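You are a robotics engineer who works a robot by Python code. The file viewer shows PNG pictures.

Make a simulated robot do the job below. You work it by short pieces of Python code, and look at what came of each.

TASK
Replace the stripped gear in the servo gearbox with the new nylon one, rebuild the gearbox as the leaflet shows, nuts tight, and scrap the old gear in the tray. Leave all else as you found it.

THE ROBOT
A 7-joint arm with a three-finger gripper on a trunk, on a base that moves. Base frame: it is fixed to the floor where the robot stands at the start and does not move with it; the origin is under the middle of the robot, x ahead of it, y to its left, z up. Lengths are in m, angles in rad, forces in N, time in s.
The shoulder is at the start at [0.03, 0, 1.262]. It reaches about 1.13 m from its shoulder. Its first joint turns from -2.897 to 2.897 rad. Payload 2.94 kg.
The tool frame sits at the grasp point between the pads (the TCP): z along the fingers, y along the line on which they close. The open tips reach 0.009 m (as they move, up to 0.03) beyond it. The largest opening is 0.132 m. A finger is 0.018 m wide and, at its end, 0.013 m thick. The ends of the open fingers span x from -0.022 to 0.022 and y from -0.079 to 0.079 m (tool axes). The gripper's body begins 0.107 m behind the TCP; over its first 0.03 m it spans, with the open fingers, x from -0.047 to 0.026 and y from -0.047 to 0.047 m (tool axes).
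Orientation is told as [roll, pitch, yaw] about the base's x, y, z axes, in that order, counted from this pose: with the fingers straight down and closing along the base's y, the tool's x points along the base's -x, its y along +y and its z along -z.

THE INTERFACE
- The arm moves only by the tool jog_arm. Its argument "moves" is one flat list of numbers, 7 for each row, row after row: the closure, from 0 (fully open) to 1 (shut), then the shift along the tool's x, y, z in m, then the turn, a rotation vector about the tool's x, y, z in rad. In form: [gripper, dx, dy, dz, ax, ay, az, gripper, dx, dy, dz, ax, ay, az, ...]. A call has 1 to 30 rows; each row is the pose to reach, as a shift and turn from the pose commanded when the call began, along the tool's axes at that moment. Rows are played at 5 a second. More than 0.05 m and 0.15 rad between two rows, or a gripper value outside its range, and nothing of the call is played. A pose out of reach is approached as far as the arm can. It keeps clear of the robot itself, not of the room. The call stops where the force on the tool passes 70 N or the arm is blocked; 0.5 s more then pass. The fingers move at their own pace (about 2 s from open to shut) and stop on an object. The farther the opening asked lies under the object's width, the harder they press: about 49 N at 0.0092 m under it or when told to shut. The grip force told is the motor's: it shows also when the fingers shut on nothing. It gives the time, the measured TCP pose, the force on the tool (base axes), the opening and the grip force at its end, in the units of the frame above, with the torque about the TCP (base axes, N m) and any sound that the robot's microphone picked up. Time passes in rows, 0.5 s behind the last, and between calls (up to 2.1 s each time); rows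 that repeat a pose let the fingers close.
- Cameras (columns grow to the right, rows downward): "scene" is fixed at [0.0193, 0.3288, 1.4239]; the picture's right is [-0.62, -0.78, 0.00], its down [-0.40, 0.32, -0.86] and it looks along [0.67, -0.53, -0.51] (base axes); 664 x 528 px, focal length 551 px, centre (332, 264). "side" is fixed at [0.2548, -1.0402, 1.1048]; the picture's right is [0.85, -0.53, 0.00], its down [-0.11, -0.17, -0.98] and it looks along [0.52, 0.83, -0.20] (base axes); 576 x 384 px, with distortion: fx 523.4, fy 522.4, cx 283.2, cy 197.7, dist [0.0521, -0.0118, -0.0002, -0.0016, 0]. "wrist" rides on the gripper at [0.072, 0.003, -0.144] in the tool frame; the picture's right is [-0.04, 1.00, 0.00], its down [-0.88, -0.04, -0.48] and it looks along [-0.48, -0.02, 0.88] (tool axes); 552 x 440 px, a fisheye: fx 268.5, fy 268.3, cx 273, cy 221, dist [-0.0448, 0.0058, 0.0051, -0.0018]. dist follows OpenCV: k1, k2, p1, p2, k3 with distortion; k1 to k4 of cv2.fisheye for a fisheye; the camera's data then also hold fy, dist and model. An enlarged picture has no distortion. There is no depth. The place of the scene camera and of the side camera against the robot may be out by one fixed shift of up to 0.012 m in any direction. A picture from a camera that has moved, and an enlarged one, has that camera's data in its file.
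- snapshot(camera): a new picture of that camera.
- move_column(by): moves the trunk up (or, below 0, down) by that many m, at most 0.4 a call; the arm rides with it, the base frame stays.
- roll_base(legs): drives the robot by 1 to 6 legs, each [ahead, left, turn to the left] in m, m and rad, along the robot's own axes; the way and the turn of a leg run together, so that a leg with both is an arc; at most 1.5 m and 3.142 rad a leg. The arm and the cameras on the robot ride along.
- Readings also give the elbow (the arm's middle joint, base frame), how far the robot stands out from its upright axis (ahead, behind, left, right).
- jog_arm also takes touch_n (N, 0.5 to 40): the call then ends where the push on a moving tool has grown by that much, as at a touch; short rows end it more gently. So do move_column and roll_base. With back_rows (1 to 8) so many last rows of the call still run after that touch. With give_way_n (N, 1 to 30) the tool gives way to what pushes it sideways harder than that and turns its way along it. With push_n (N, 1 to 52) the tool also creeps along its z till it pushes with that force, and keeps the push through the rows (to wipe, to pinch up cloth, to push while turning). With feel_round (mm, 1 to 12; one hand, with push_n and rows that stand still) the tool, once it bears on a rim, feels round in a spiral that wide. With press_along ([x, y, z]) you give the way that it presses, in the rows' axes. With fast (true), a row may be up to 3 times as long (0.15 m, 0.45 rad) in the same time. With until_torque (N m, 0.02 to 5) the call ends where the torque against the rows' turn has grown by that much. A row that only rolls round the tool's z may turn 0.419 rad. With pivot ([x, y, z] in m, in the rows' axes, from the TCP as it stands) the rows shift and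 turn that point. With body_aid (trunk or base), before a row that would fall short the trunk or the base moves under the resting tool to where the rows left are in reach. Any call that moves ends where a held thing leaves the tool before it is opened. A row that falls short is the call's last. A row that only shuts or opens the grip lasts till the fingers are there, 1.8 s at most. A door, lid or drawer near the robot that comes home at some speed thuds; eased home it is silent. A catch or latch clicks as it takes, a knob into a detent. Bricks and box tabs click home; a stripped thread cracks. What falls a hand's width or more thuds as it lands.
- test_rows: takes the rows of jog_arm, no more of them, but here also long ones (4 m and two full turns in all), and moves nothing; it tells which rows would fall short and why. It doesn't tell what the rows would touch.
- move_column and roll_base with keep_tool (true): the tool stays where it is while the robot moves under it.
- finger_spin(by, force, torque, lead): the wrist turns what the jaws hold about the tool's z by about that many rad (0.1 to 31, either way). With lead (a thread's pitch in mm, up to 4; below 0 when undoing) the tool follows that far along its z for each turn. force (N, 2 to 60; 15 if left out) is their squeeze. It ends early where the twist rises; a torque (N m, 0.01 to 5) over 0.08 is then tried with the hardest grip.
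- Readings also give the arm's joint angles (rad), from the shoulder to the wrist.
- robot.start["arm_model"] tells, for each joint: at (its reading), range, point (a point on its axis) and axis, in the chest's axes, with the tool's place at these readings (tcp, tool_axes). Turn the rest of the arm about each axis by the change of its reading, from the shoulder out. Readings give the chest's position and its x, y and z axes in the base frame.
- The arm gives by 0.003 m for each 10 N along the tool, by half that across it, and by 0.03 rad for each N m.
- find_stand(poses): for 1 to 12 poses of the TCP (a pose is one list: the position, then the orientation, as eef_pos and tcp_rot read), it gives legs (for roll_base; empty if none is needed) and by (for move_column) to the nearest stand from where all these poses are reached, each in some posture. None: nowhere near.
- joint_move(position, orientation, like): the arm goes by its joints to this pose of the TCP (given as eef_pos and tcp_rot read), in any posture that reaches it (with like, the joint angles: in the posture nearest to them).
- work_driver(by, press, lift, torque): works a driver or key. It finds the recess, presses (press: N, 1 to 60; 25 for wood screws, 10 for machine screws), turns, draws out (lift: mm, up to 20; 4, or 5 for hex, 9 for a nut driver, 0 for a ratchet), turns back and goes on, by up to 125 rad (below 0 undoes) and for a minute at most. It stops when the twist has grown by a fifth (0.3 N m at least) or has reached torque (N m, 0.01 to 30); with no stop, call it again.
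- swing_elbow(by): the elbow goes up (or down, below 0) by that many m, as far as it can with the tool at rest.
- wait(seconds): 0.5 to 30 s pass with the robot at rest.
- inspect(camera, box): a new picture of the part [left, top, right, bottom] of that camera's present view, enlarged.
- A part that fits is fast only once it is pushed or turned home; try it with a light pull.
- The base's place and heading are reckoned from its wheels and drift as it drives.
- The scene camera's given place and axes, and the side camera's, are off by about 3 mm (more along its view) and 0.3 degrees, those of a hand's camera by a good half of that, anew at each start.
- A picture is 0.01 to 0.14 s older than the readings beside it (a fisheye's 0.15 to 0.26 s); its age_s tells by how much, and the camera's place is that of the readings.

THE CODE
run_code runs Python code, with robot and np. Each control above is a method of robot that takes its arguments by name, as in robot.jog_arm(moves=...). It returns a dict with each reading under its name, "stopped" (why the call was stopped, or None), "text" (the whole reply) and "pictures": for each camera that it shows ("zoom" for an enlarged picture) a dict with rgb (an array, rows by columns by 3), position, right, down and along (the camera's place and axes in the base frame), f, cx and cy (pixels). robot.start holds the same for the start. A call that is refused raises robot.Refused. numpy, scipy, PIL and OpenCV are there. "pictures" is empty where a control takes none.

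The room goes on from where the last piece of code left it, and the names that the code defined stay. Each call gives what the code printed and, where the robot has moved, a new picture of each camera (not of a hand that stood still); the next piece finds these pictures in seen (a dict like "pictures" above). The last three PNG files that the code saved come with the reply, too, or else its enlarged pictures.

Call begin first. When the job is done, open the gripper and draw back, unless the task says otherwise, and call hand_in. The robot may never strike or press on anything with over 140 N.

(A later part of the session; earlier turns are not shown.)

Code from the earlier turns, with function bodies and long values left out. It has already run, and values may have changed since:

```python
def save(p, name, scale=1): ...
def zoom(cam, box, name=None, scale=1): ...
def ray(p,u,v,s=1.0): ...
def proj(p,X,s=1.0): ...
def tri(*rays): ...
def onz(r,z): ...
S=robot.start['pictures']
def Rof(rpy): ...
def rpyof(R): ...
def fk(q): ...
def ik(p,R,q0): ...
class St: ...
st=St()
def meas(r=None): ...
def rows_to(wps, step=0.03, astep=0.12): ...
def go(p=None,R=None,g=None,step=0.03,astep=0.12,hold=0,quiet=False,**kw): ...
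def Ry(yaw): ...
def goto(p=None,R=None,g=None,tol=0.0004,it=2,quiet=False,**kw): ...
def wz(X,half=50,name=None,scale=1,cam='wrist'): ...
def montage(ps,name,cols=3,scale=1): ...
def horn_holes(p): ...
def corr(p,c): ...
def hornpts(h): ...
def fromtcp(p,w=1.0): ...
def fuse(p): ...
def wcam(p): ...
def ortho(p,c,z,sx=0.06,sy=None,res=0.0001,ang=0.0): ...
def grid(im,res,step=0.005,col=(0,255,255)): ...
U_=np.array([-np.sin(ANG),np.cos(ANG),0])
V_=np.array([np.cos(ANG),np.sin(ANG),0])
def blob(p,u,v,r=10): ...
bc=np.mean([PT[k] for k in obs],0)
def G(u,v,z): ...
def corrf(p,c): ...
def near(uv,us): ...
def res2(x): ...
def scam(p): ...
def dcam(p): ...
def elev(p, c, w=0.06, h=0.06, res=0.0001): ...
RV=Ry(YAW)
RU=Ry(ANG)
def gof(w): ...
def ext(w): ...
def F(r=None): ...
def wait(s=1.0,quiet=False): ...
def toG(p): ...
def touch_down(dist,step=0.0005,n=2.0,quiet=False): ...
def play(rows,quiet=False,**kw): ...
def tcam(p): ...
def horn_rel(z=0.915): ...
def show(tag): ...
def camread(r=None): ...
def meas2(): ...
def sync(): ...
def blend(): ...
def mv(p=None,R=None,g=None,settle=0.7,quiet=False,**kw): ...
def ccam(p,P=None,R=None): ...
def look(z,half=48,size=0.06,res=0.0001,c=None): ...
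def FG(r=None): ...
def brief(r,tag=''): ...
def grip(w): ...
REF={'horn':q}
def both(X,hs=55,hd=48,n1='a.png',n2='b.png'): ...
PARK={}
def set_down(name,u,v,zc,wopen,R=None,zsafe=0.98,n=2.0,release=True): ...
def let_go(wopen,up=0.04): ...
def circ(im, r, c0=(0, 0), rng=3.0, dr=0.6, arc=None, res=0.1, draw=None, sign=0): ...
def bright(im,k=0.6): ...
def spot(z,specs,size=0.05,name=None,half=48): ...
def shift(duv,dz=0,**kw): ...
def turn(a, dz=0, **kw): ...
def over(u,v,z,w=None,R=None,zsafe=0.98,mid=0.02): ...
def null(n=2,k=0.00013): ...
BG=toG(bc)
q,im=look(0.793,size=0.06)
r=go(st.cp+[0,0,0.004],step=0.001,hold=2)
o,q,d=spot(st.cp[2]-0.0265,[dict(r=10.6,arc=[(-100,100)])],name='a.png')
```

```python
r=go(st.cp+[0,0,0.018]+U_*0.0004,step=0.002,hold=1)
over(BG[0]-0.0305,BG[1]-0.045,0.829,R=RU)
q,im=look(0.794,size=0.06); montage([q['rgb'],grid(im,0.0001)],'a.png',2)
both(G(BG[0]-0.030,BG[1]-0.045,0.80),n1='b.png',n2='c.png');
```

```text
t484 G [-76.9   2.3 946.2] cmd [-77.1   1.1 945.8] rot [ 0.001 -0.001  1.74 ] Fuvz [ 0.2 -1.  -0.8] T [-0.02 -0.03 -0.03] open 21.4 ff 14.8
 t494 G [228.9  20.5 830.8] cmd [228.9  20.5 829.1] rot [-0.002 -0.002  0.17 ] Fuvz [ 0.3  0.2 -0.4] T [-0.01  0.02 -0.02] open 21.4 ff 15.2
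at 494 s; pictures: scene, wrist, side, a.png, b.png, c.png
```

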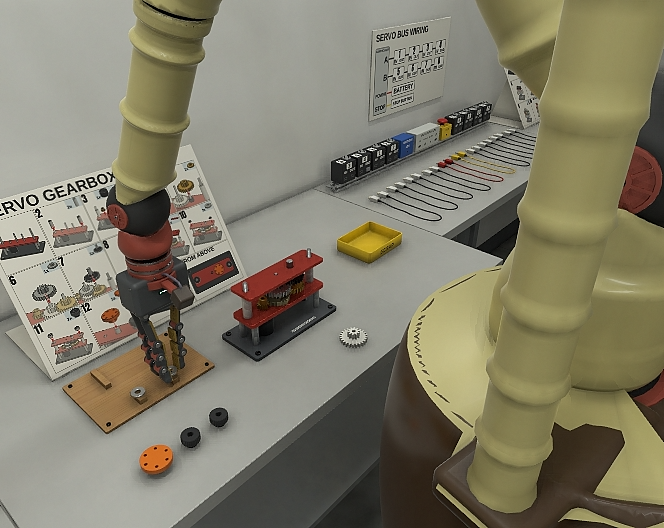

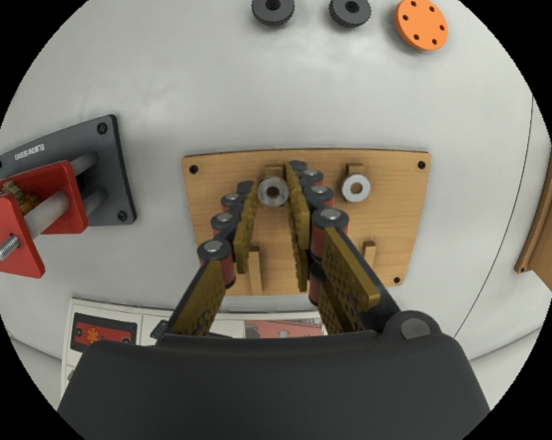

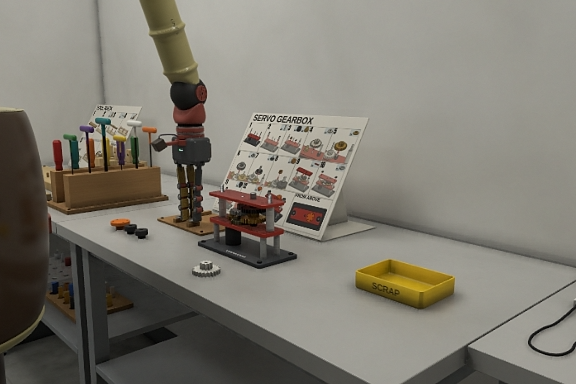

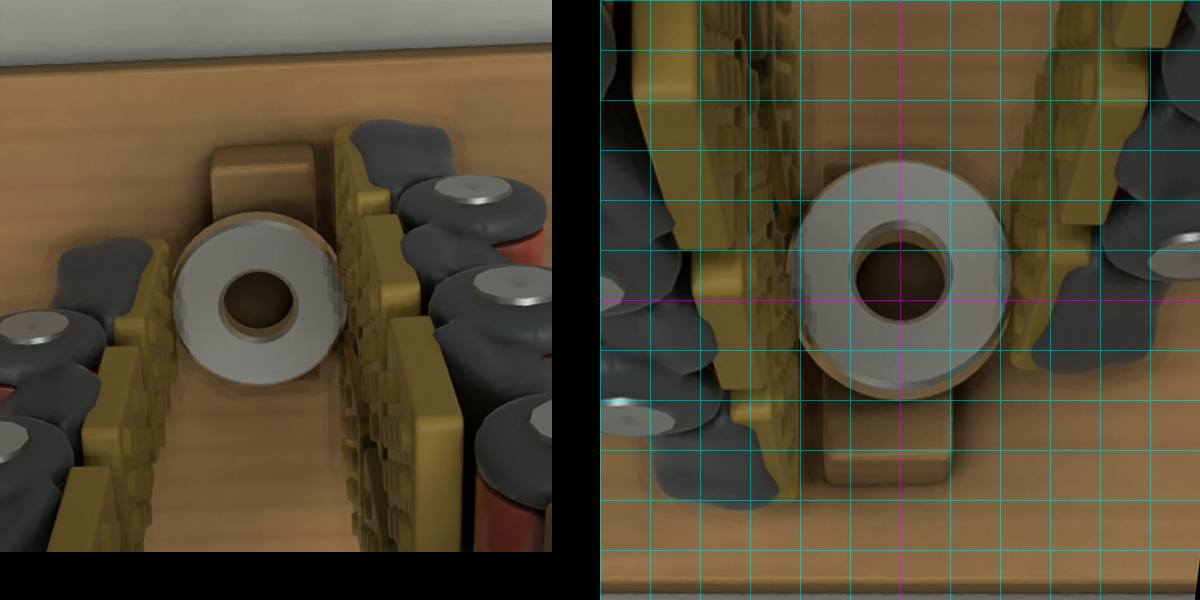

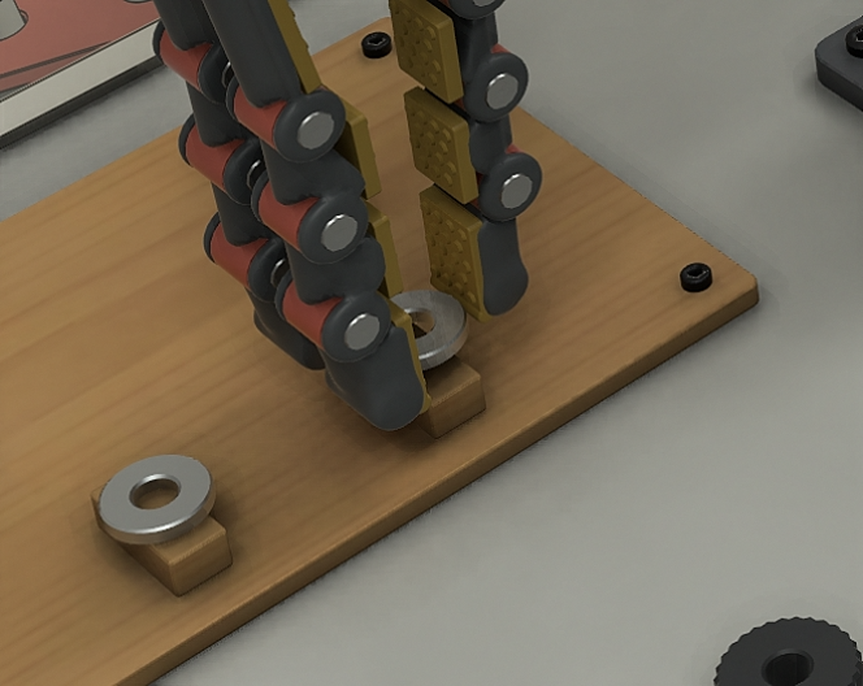

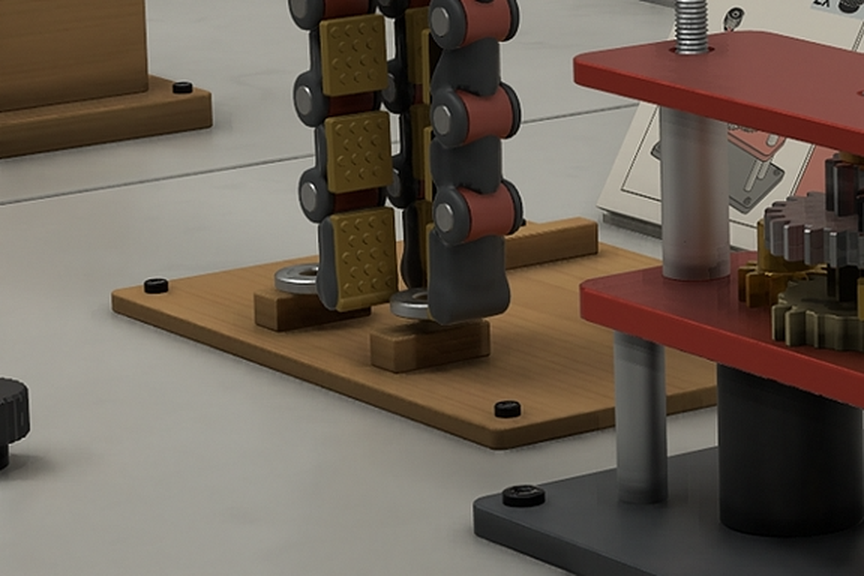

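```python
shift([0.8,0])
r=touch_down(0.009,n=3.0); wait(0.7)
PARK['washR']=dict(p=st.cp.copy(),R=RU)
if r['stopped']: let_go(0.031,up=0.015)
o,q,d=spot(0.797,[dict(r=10.6)],name='b.png')
over(-0.0003,0.0006,0.9145,0.070)
q,im=look(0.8938,half=130,size=0.2,res=0.0002); montage([q['rgb'],grid(im[300:700],0.0002,0.01)],'a.png',2)
both(G(0,0,0.89),n1=None,n2='c.png');
```

```text
t498 G [229.6  21.2 825.4] cmd [229.8  20.5 825.4] rot [-0.002 -0.002  0.17 ] Fuvz [-0.4  0.1  0.3] T [-0.01 -0.02  0.01] open 21.4 ff 14.7
    >> stopped in row 13: the force on the tool changed by as much as was asked; the commanded pose now lies on the row's line, as far along as the tool got
wait t499 G [229.8  21.3 825.5] cmd [229.8  20.5 825.4] rot [-0.002 -0.002  0.17 ] Fuvz [-0.2  0.3 -0. ] T [-0.01 -0.01  0.  ] open 21.4 ff 15.1
open t501 G [229.1  20.9 825.7] cmd [229.8  20.5 825.4] rot [-0.002  0.     0.17 ] Fuvz [ 0.3 -0.3  0.3] T [ 0.   -0.02  0.  ] open 31.2 ff 0.1
   circle [-0.15  0.2 ] r 10.90 s 1.22
 t511 G [ -0.1   1.4 915.7] cmd [ -0.2   0.6 914.6] rot [ 0.001 -0.003  1.743] Fuvz [-0.1 -0.4 -0.1] T [-0.01  0.    0.  ] open 70.4 ff 0.2
at 511 s; pictures: scene, wrist, side, b.png, a.png, c.png
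```

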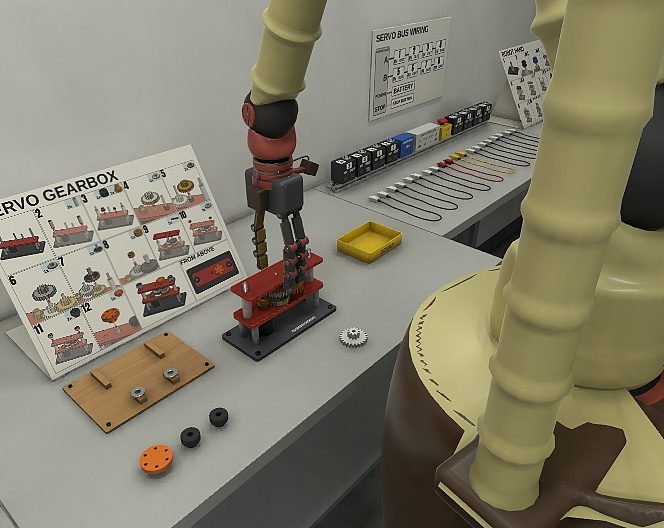

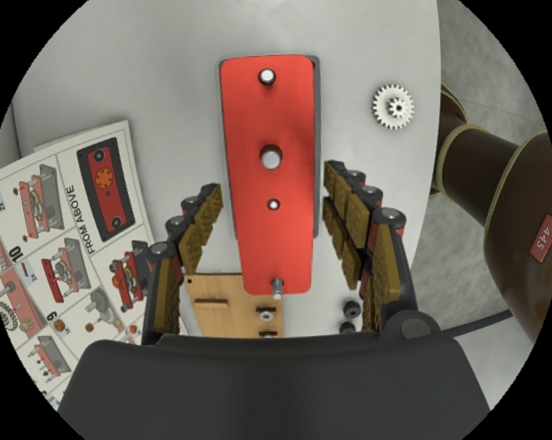

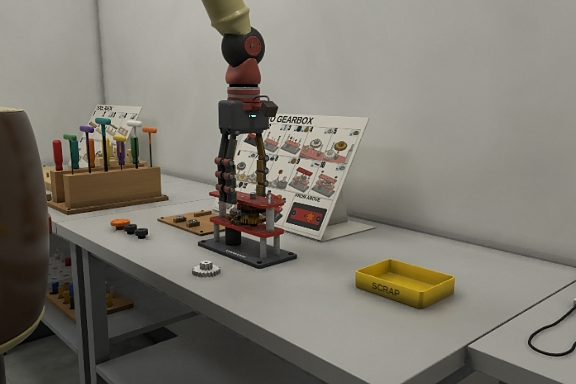

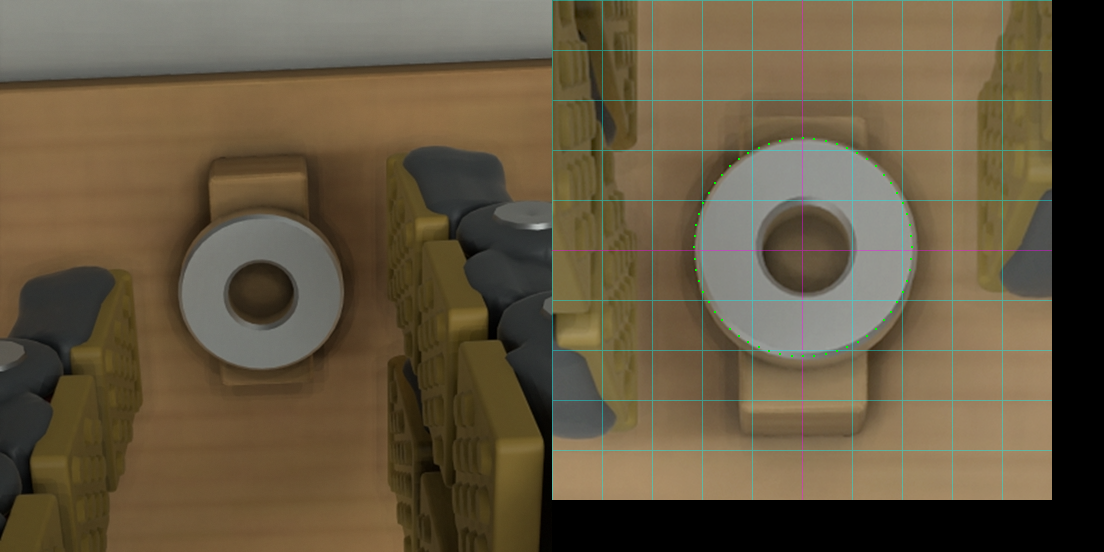

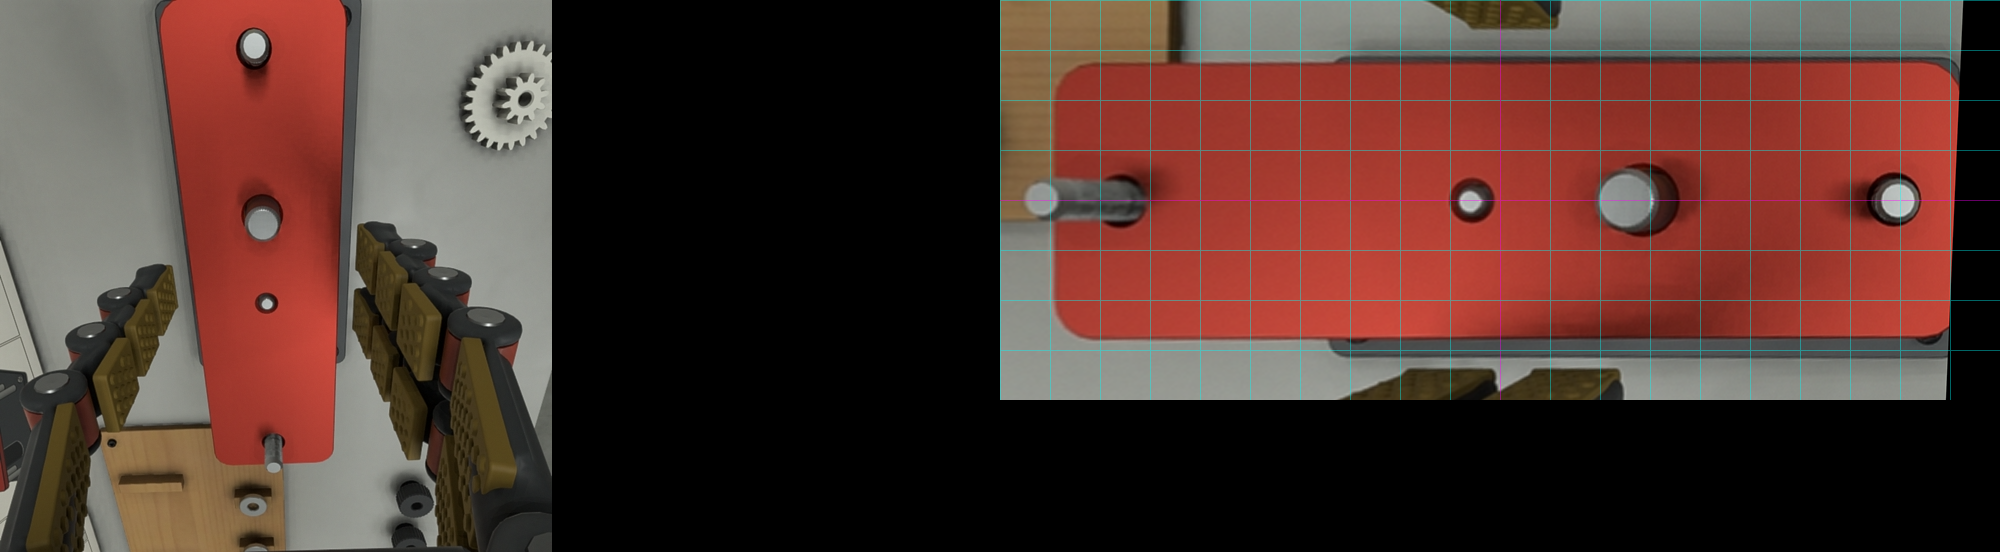

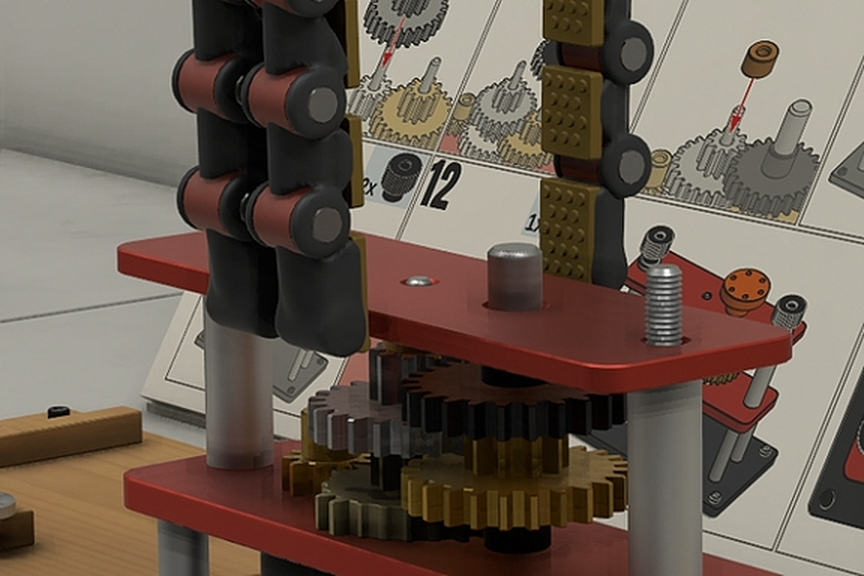

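```python
grip(0.048); null()
REF['plate']=look(st.cp[2]-0.0207,half=130,size=0.2,res=0.0002)[0]; REF['plate_cp']=st.cp.copy()
REF['plate_fix0']=both(G(0,0,0.89),hs=60,hd=56,n1=None,n2=None)
for i in range(4):
    r=go(st.cp+[0,0,0.003],step=0.001,hold=3)
    null(1)
both(G(0,0,0.89),n1='b.png',n2='c.png');
```

```text
grip t514 G [ -0.5   0.3 916.3] cmd [ -0.2   0.6 914.6] rot [ 0.004 -0.003  1.744] Fuvz [-0.1 -0.2  2.2] T [-0.05 -0.01 -0.04] open 55.6 ff 38.0
 t516 G [ -0.6   1.3 916.7] cmd [ -0.2   0.6 917.6] rot [ 0.004 -0.003  1.744] Fuvz [ 0.2 -0.7 -1.2] T [0.01 0.   0.02] open 55.6 ff 38.1
 t518 G [ -0.4   1.1 920.1] cmd [ -0.2   0.6 920.6] rot [ 0.004 -0.003  1.744] Fuvz [ 1.  -0.  -1.7] T [ 0.01 -0.01 -0.01] open 55.6 ff 37.6
 t519 G [ -0.9   1.7 922.7] cmd [ -0.2   0.6 923.6] rot [ 0.005 -0.003  1.744] Fuvz [ 0.3 -0.9 -1.8] T [ 0.05  0.02 -0.08] open 55.6 ff 38.2
 t520 G [ -0.8   1.3 926.2] cmd [ -0.2   0.6 926.6] rot [ 0.004 -0.003  1.744] Fuvz [ 1.1 -1.2 -2.2] T [ 0.03  0.03 -0.05] open 55.6 ff 37.8
null t521 G [ -1.    0.9 926.1] cmd [ -0.1   0.5 926.6] rot [ 0.004 -0.003  1.744] Fuvz [ 1.7 -0.5 -1.4] T [ 0.05  0.02 -0.02] open 55.6 ff 37.7
at 521 s; pictures: scene, wrist, side, b.png, c.png
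```

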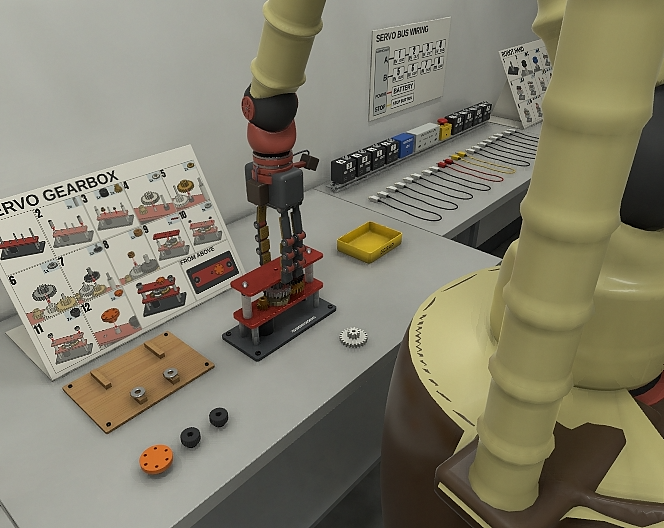

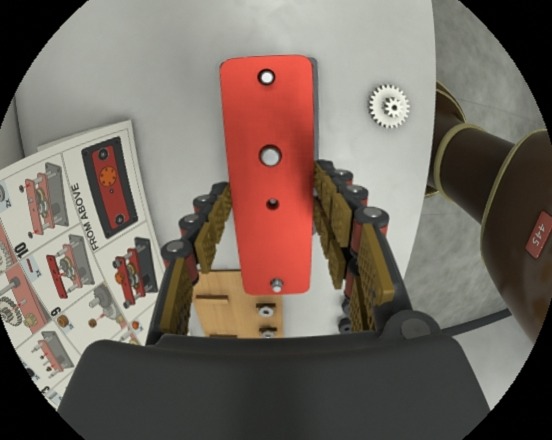

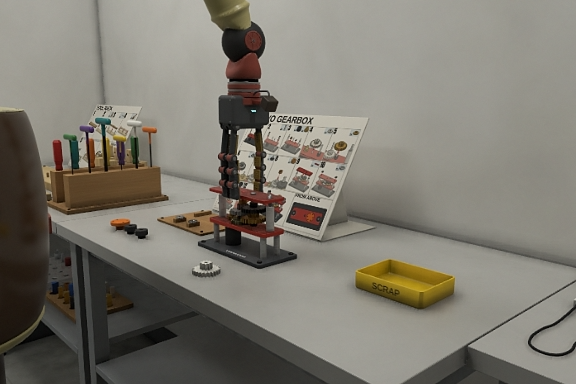

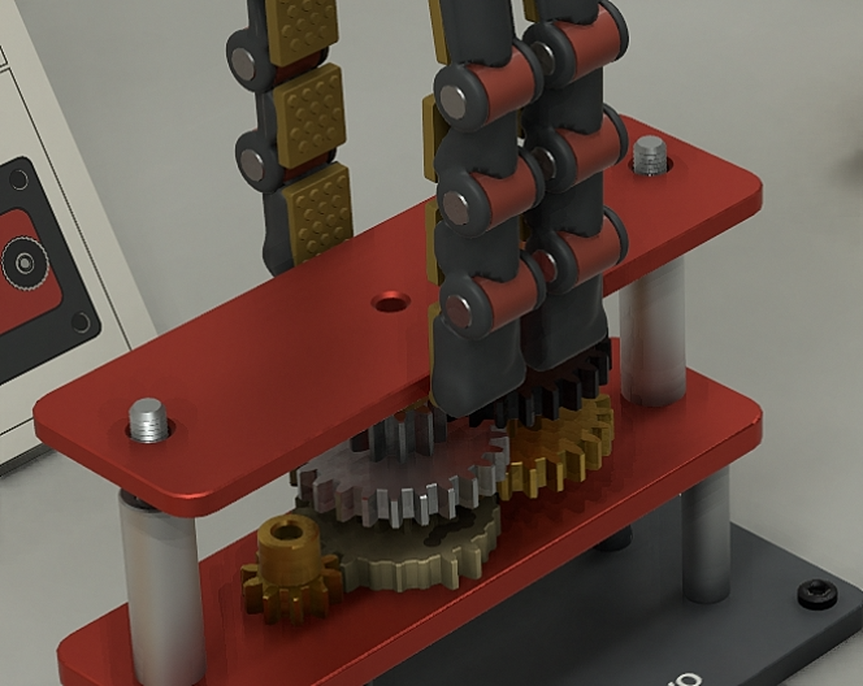

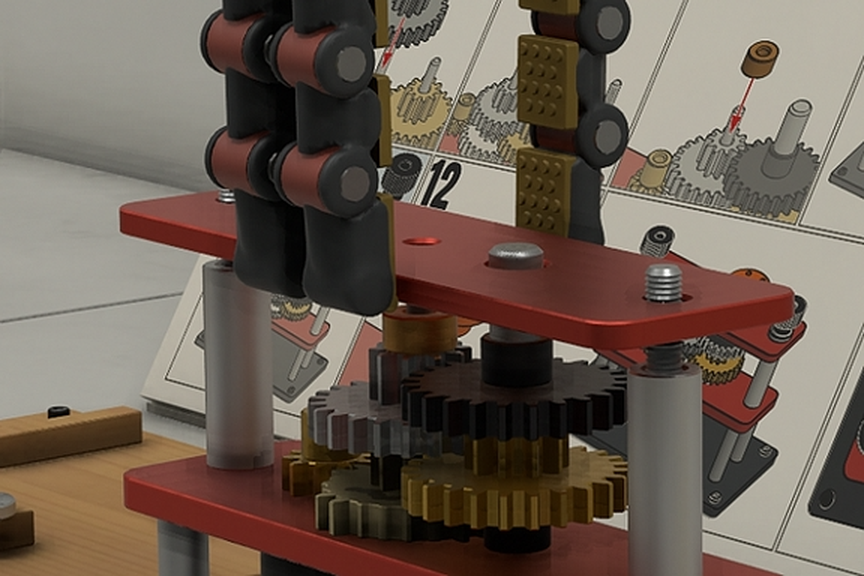

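```python
r=go(st.cp+[0,0,0.008]+U_*0.0002,step=0.001,hold=3)
r=go(st.cp+[0,0,0.008],step=0.001,hold=3); wait(0.7)
REF['plate_up']=(st.cp.copy(),look(st.cp[2]-0.0215,half=130,size=0.2,res=0.0002)[0],both(G(0,0,0.90),hs=60,hd=56,n1='b.png',n2='c.png'))
a=scam(S['scene']); b=dcam(S['side'])
for n,ua,ub in [('br',(246,279),(322,240)),('tr',(192,145),(369,117))]:
    X,e=tri(ray(a,*ua),ray(b,*ub)); print(n,toG(X),e)
print(toG(onz(ray(a,53,380),0.780)))
```

```text
t524 G [ -0.1   0.7 932.5] cmd [  0.1   0.5 934.6] rot [ 0.005 -0.003  1.742] Fuvz [ 0.3 -1.5 -2.1] T [ 0.05  0.05 -0.06] open 55.6 ff 38.1
 t526 G [ -0.9   0.3 941.7] cmd [  0.1   0.5 942.6] rot [ 0.004 -0.003  1.744] Fuvz [ 0.   0.4 -1.8] T [-0.01 -0.01 -0.01] open 55.6 ff 37.8
wait t527 G [ -0.9   0.2 941.7] cmd [  0.1   0.5 942.6] rot [ 0.004 -0.003  1.744] Fuvz [-0.3  0.1 -1.7] T [-0.01  0.02 -0.01] open 55.6 ff 37.7
br [-0.0559  0.1668  0.7833] [0.0008475519659962979, 0.0008475519659960831]
tr [-0.0595  0.3088  1.0446] [0.0007349445010310236, 0.0007349445010307566]
[0.3597 0.1676 0.78  ]
at 527 s; pictures: scene, wrist, side, b.png, c.png
```

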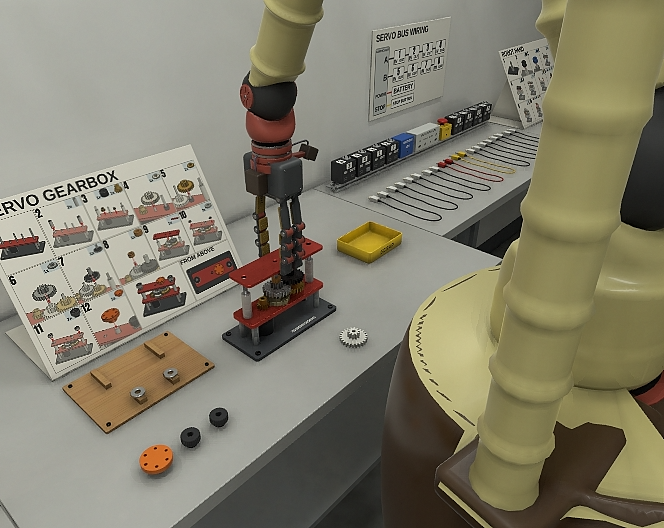

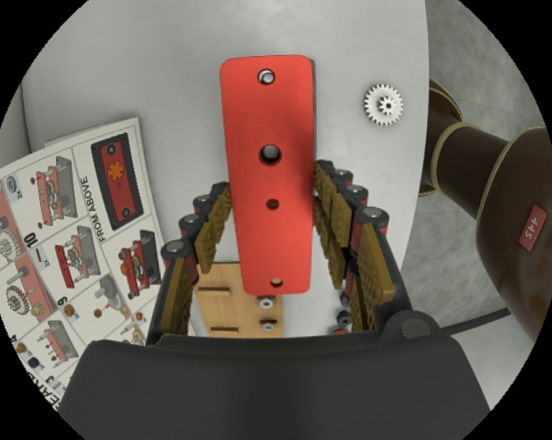

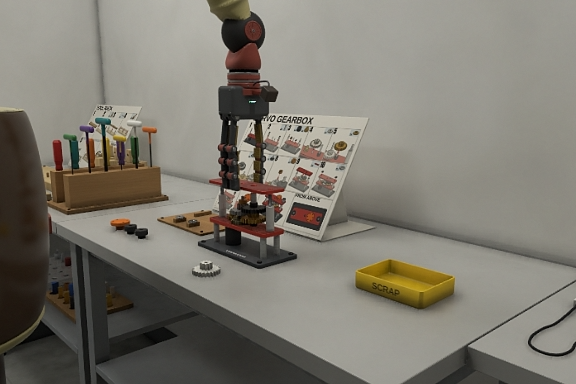

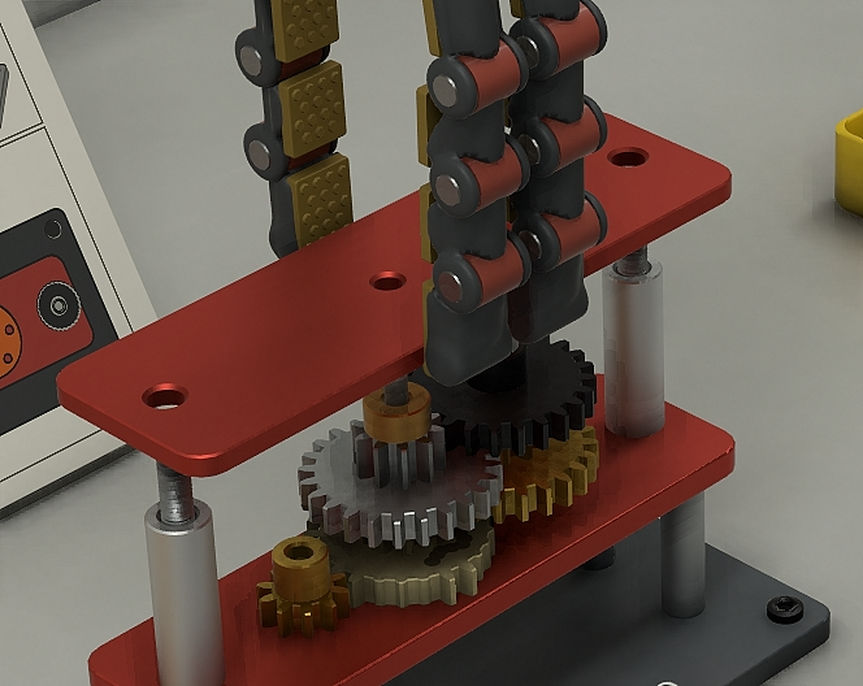

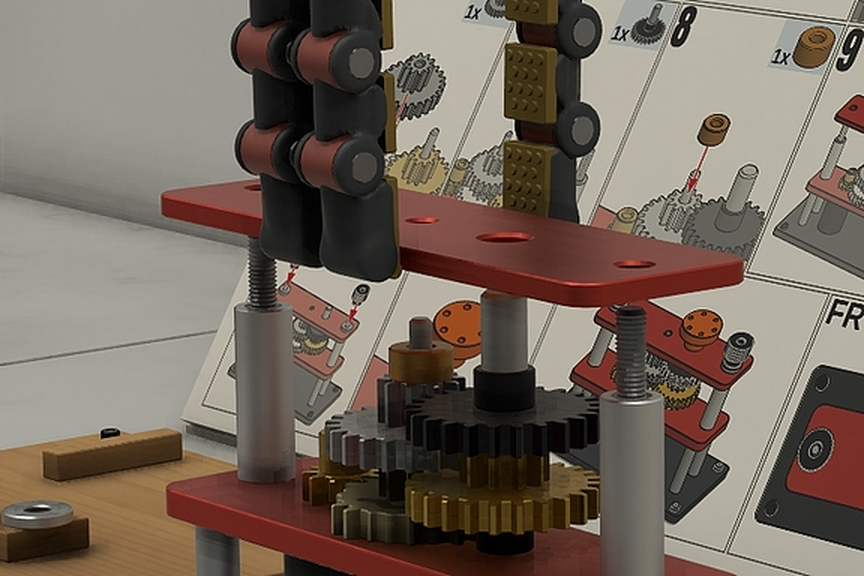

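```python
set_down('plate',BG[0],BG[1]+0.035,0.823,0.068,n=3.0)
both(G(BG[0],BG[1]+0.03,0.80),hs=85,n1='b.png',n2=None)
over(0.0062,0.0006,0.94,0.028)
q,im=look(0.886,half=70,size=0.12,res=0.0002); montage([q['rgb'],grid(im,0.0002)],'a.png',2)
a1,b1=both(G(-0.005,0,0.875),n1=None,n2=None)
montage([grid(elev(b1,G(u,0,0.875),0.07,0.08),0.0001) for u in (0.0062,-0.028)],'c.png',2)
REF['open']=(a1,b1)
```

```text
down t536 G [258.6 102.4 828.3] cmd [259.6 100.5 828. ] rot [ 0.    -0.005  1.741] Fuvz [ 0.5  0.2 -0.2] T [ 0.09 -0.05 -0.03] open 55.6 ff 38.2
open t538 G [259.4 100.1 827.7] cmd [259.6 100.5 828. ] rot [-0.002  0.002  1.742] Fuvz [-0.   0.5  0.3] T [0.   0.01 0.01] open 67.7 ff 0.1
 t548 G [  7.   -0.5 938.6] cmd [  6.3   0.5 940. ] rot [0.001 0.005 1.741] Fuvz [ 0.1 -0.2  0.2] T [ 0.01 -0.01 -0.01] open 27.6 ff 0.0
at 548 s; pictures: scene, wrist, side, b.png, a.png, c.png
```

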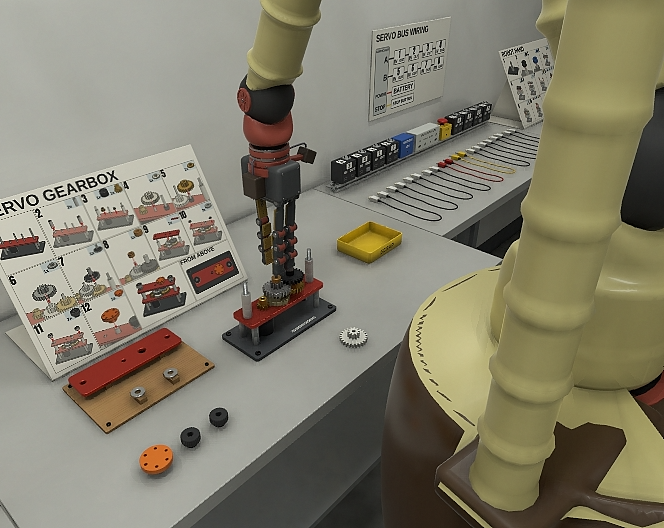

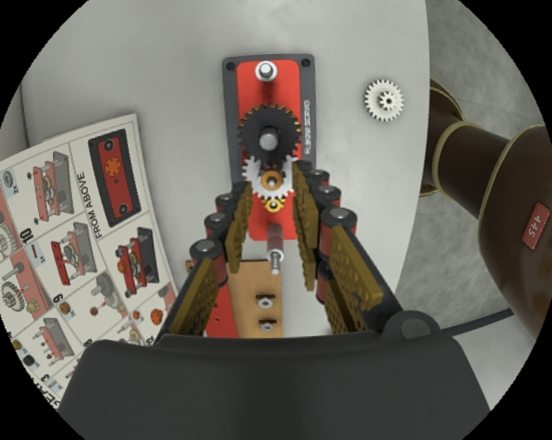

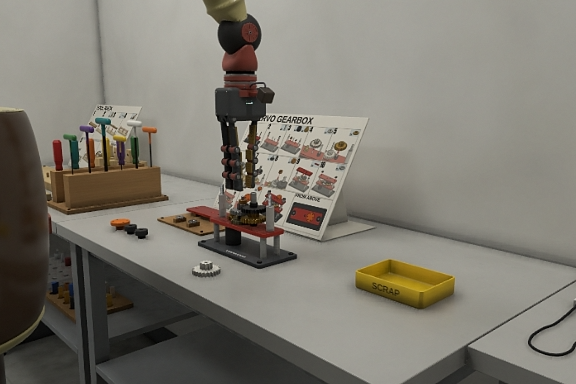

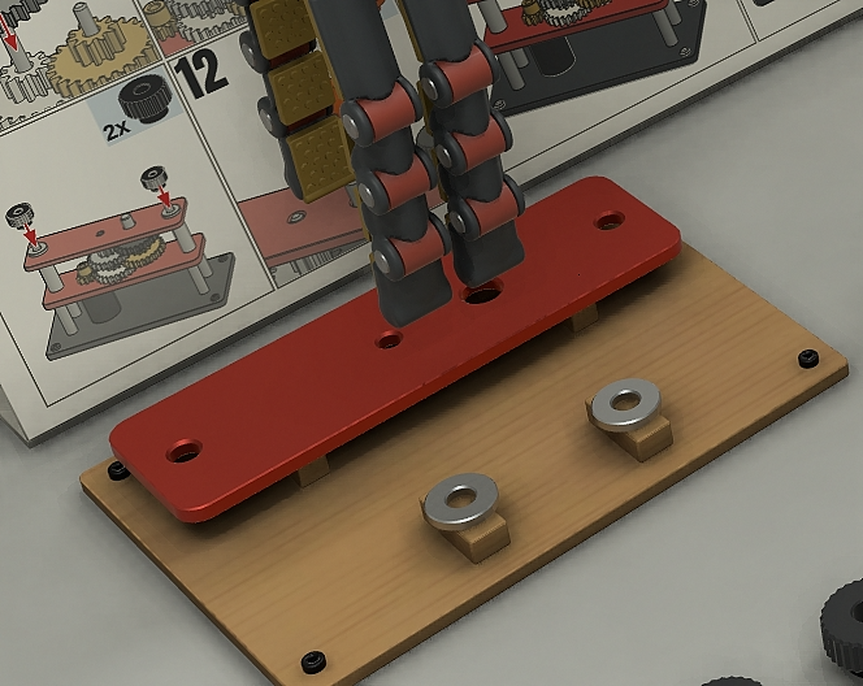

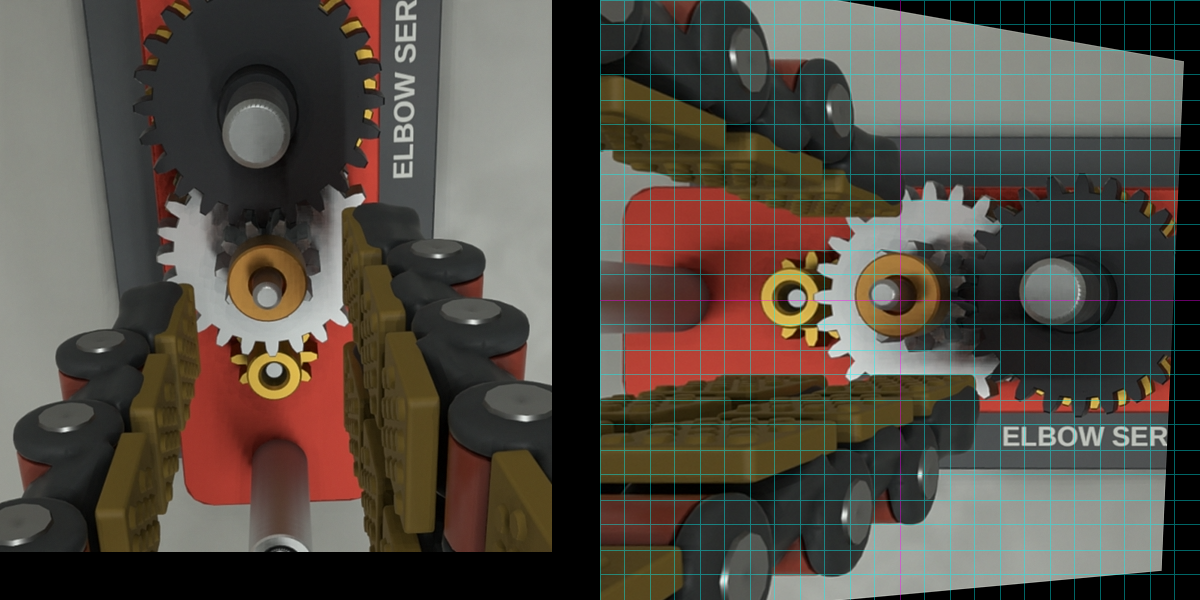

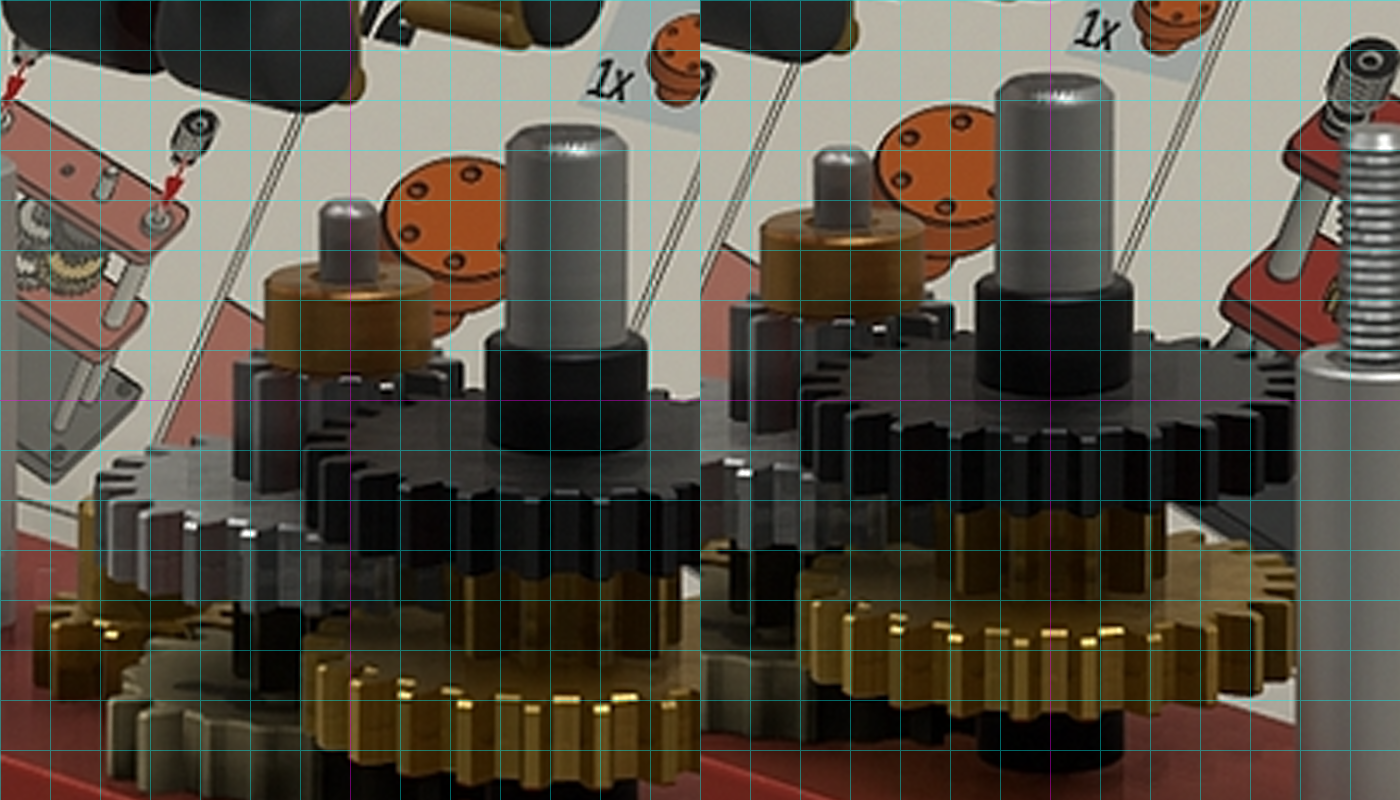

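```python
AU,BU=0.0062,-0.0282
mv(G(AU,0.0008,0.9105),RV,step=0.007)
o,q,d=spot(0.8875,[dict(r=8.2,arc=[(-100,100)])])
if np.linalg.norm(o[0])>0.8: shift(o[0]*0.7); o,q,d=spot(0.8875,[dict(r=8.2,arc=[(-100,100)])])
grip(0.0125); null()
o,q,d=spot(0.8875,[dict(r=8.2,arc=[(-100,100)])],name='a.png')
REF['spacer']=(q,st.cp.copy())
r=go(st.cp+[0,0,0.005],step=0.001,hold=3)
both(G(0,0,0.88),n1='b.png',n2='c.png');
```

```text
t550 G [  6.4   1.5 909.7] cmd [  6.2   0.8 910.5] rot [0.001 0.005 1.741] Fuvz [-0.5  0.2 -0.2] T [ 0.01  0.02 -0.03] open 27.5 ff 0.1
   circle [ 0.65 -1.35] r 8.50 s 1.62
   circle [-0.2   0.05] r 8.50 s 1.65
grip t554 G [  7.3   0.6 909.4] cmd [  6.7  -0.1 910.4] rot [0.001 0.005 1.741] Fuvz [-0.1  0.   0.3] T [-0.05  0.01  0.02] open 15.4 ff 13.2
   circle [ 0.3  -0.15] r 7.95 s 1.58
 t556 G [  6.4   0.5 916. ] cmd [  6.7  -0.1 915.4] rot [-0.001  0.003  1.741] Fuvz [ 0.3  3.  -0.9] T [ 0.01 -0.05  0.04] open 15.4 ff 12.4
at 556 s; pictures: scene, wrist, side, a.png, b.png, c.png
```

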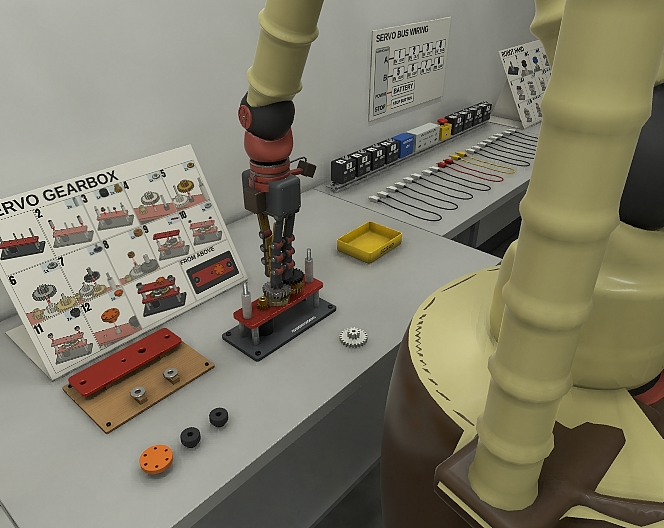

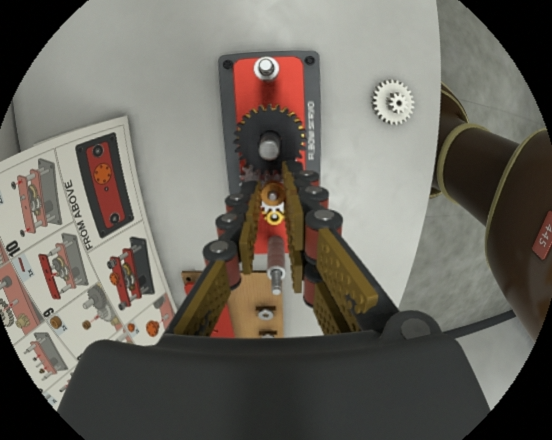

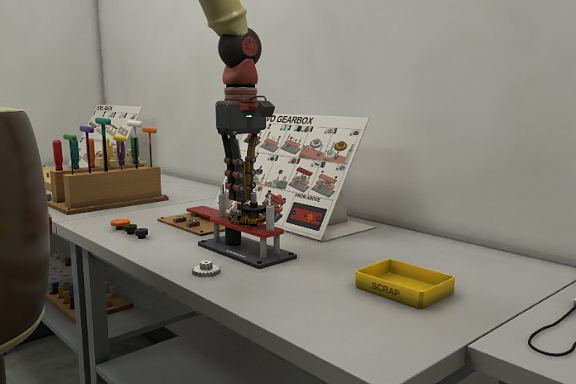

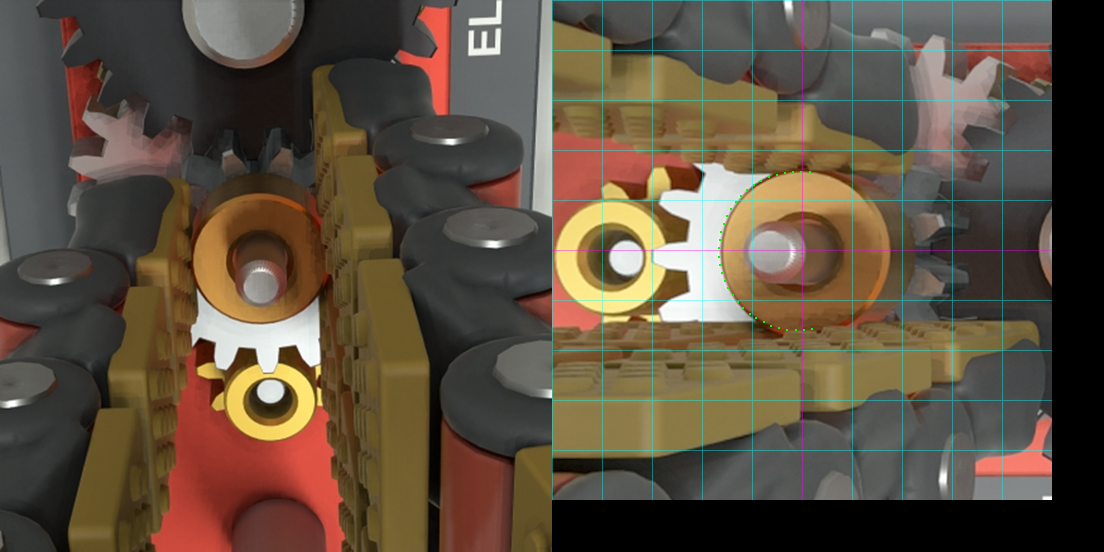

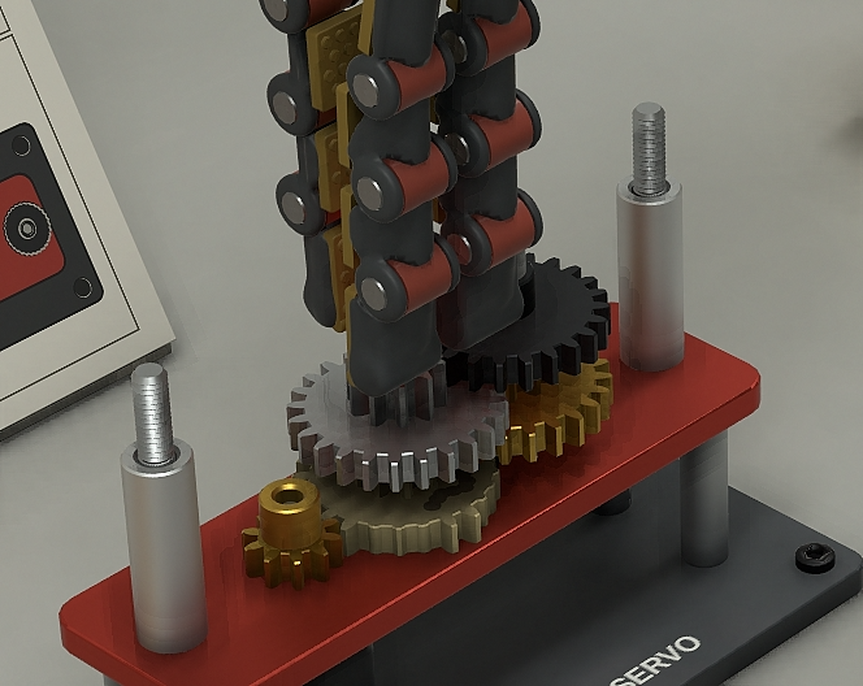

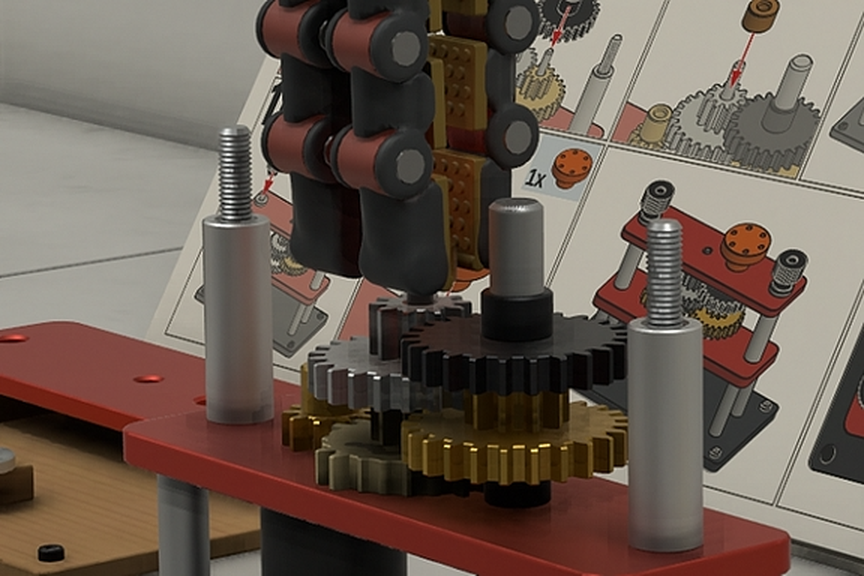

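```python
def lift(n,dz=0.004,k=0.00015,quiet=False):
    for i in range(n):
        f=FG(); d=(U_*f[0]+V_*f[1])*k if np.hypot(f[0],f[1])>1.0 else 0
        r=go(st.cp+[0,0,dz]+d,step=0.001,hold=3,quiet=quiet)
        if r['stopped'] or F()[2]<-12: print('HALT'); return False
    return True
lift(4)
REF['spacer_up']=(look(st.cp[2]-0.0225)[0],st.cp.copy())
set_down('spacer',0.19,-0.11,0.779+0.031,0.026,n=3.0)
o,q,d=spot(0.7872,[dict(r=8.3,arc=[(-100,100)])],name='b.png')
over(BU,0.0006,0.945,0.062)
q,im=look(0.877,half=55,size=0.08); montage([q['rgb'],grid(bright(im),0.0001)],'a.png',2)
```

```text
t557 G [  5.9   1.  918.7] cmd [  6.7   0.4 919.4] rot [0.001 0.004 1.742] Fuvz [-0.   0.3 -0.1] T [-0.02 -0.02  0.01] open 15.4 ff 12.7
 t559 G [  6.5   1.1 923.7] cmd [  6.7   0.4 923.4] rot [-0.001  0.004  1.742] Fuvz [-0.1  1.4 -0.2] T [-0.02 -0.03 -0.01] open 15.4 ff 12.6
 t560 G [  6.6   0.1 926.7] cmd [  6.7   0.6 927.4] rot [0.001 0.004 1.742] Fuvz [ 0.  -0.3  0. ] T [0.   0.01 0.01] open 15.4 ff 13.3
 t562 G [  6.2   0.9 931.1] cmd [  6.7   0.6 931.4] rot [-0.001  0.004  1.742] Fuvz [ 0.1 -0.1 -0.1] T [-0.01  0.   -0.01] open 15.4 ff 12.6
down t573 G [ 191.3 -110.5  810.5] cmd [ 189.9 -110.1  810.4] rot [ 0.001 -0.005  1.741] Fuvz [ 0.3  0.1 -0.2] T [0.02 0.01 0.01] open 15.4 ff 12.4
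open t575 G [ 191.4 -110.   810.2] cmd [ 189.9 -110.1  810.4] rot [ 0.    -0.004  1.733] Fuvz [-0.3 -0.5 -0.1] T [ 0.01  0.04 -0.01] open 26.2 ff 0.0
   circle [-2.1 -1.3] r 8.25 s 1.15
 t584 G [-28.2   1.5 946.1] cmd [-28.2   0.6 945. ] rot [ 0.002 -0.005  1.74 ] Fuvz [-0.   0.3  0. ] T [-0.01  0.02  0.  ] open 61.9 ff 0.1
at 584 s; pictures: scene, wrist, side, b.png, a.png
```

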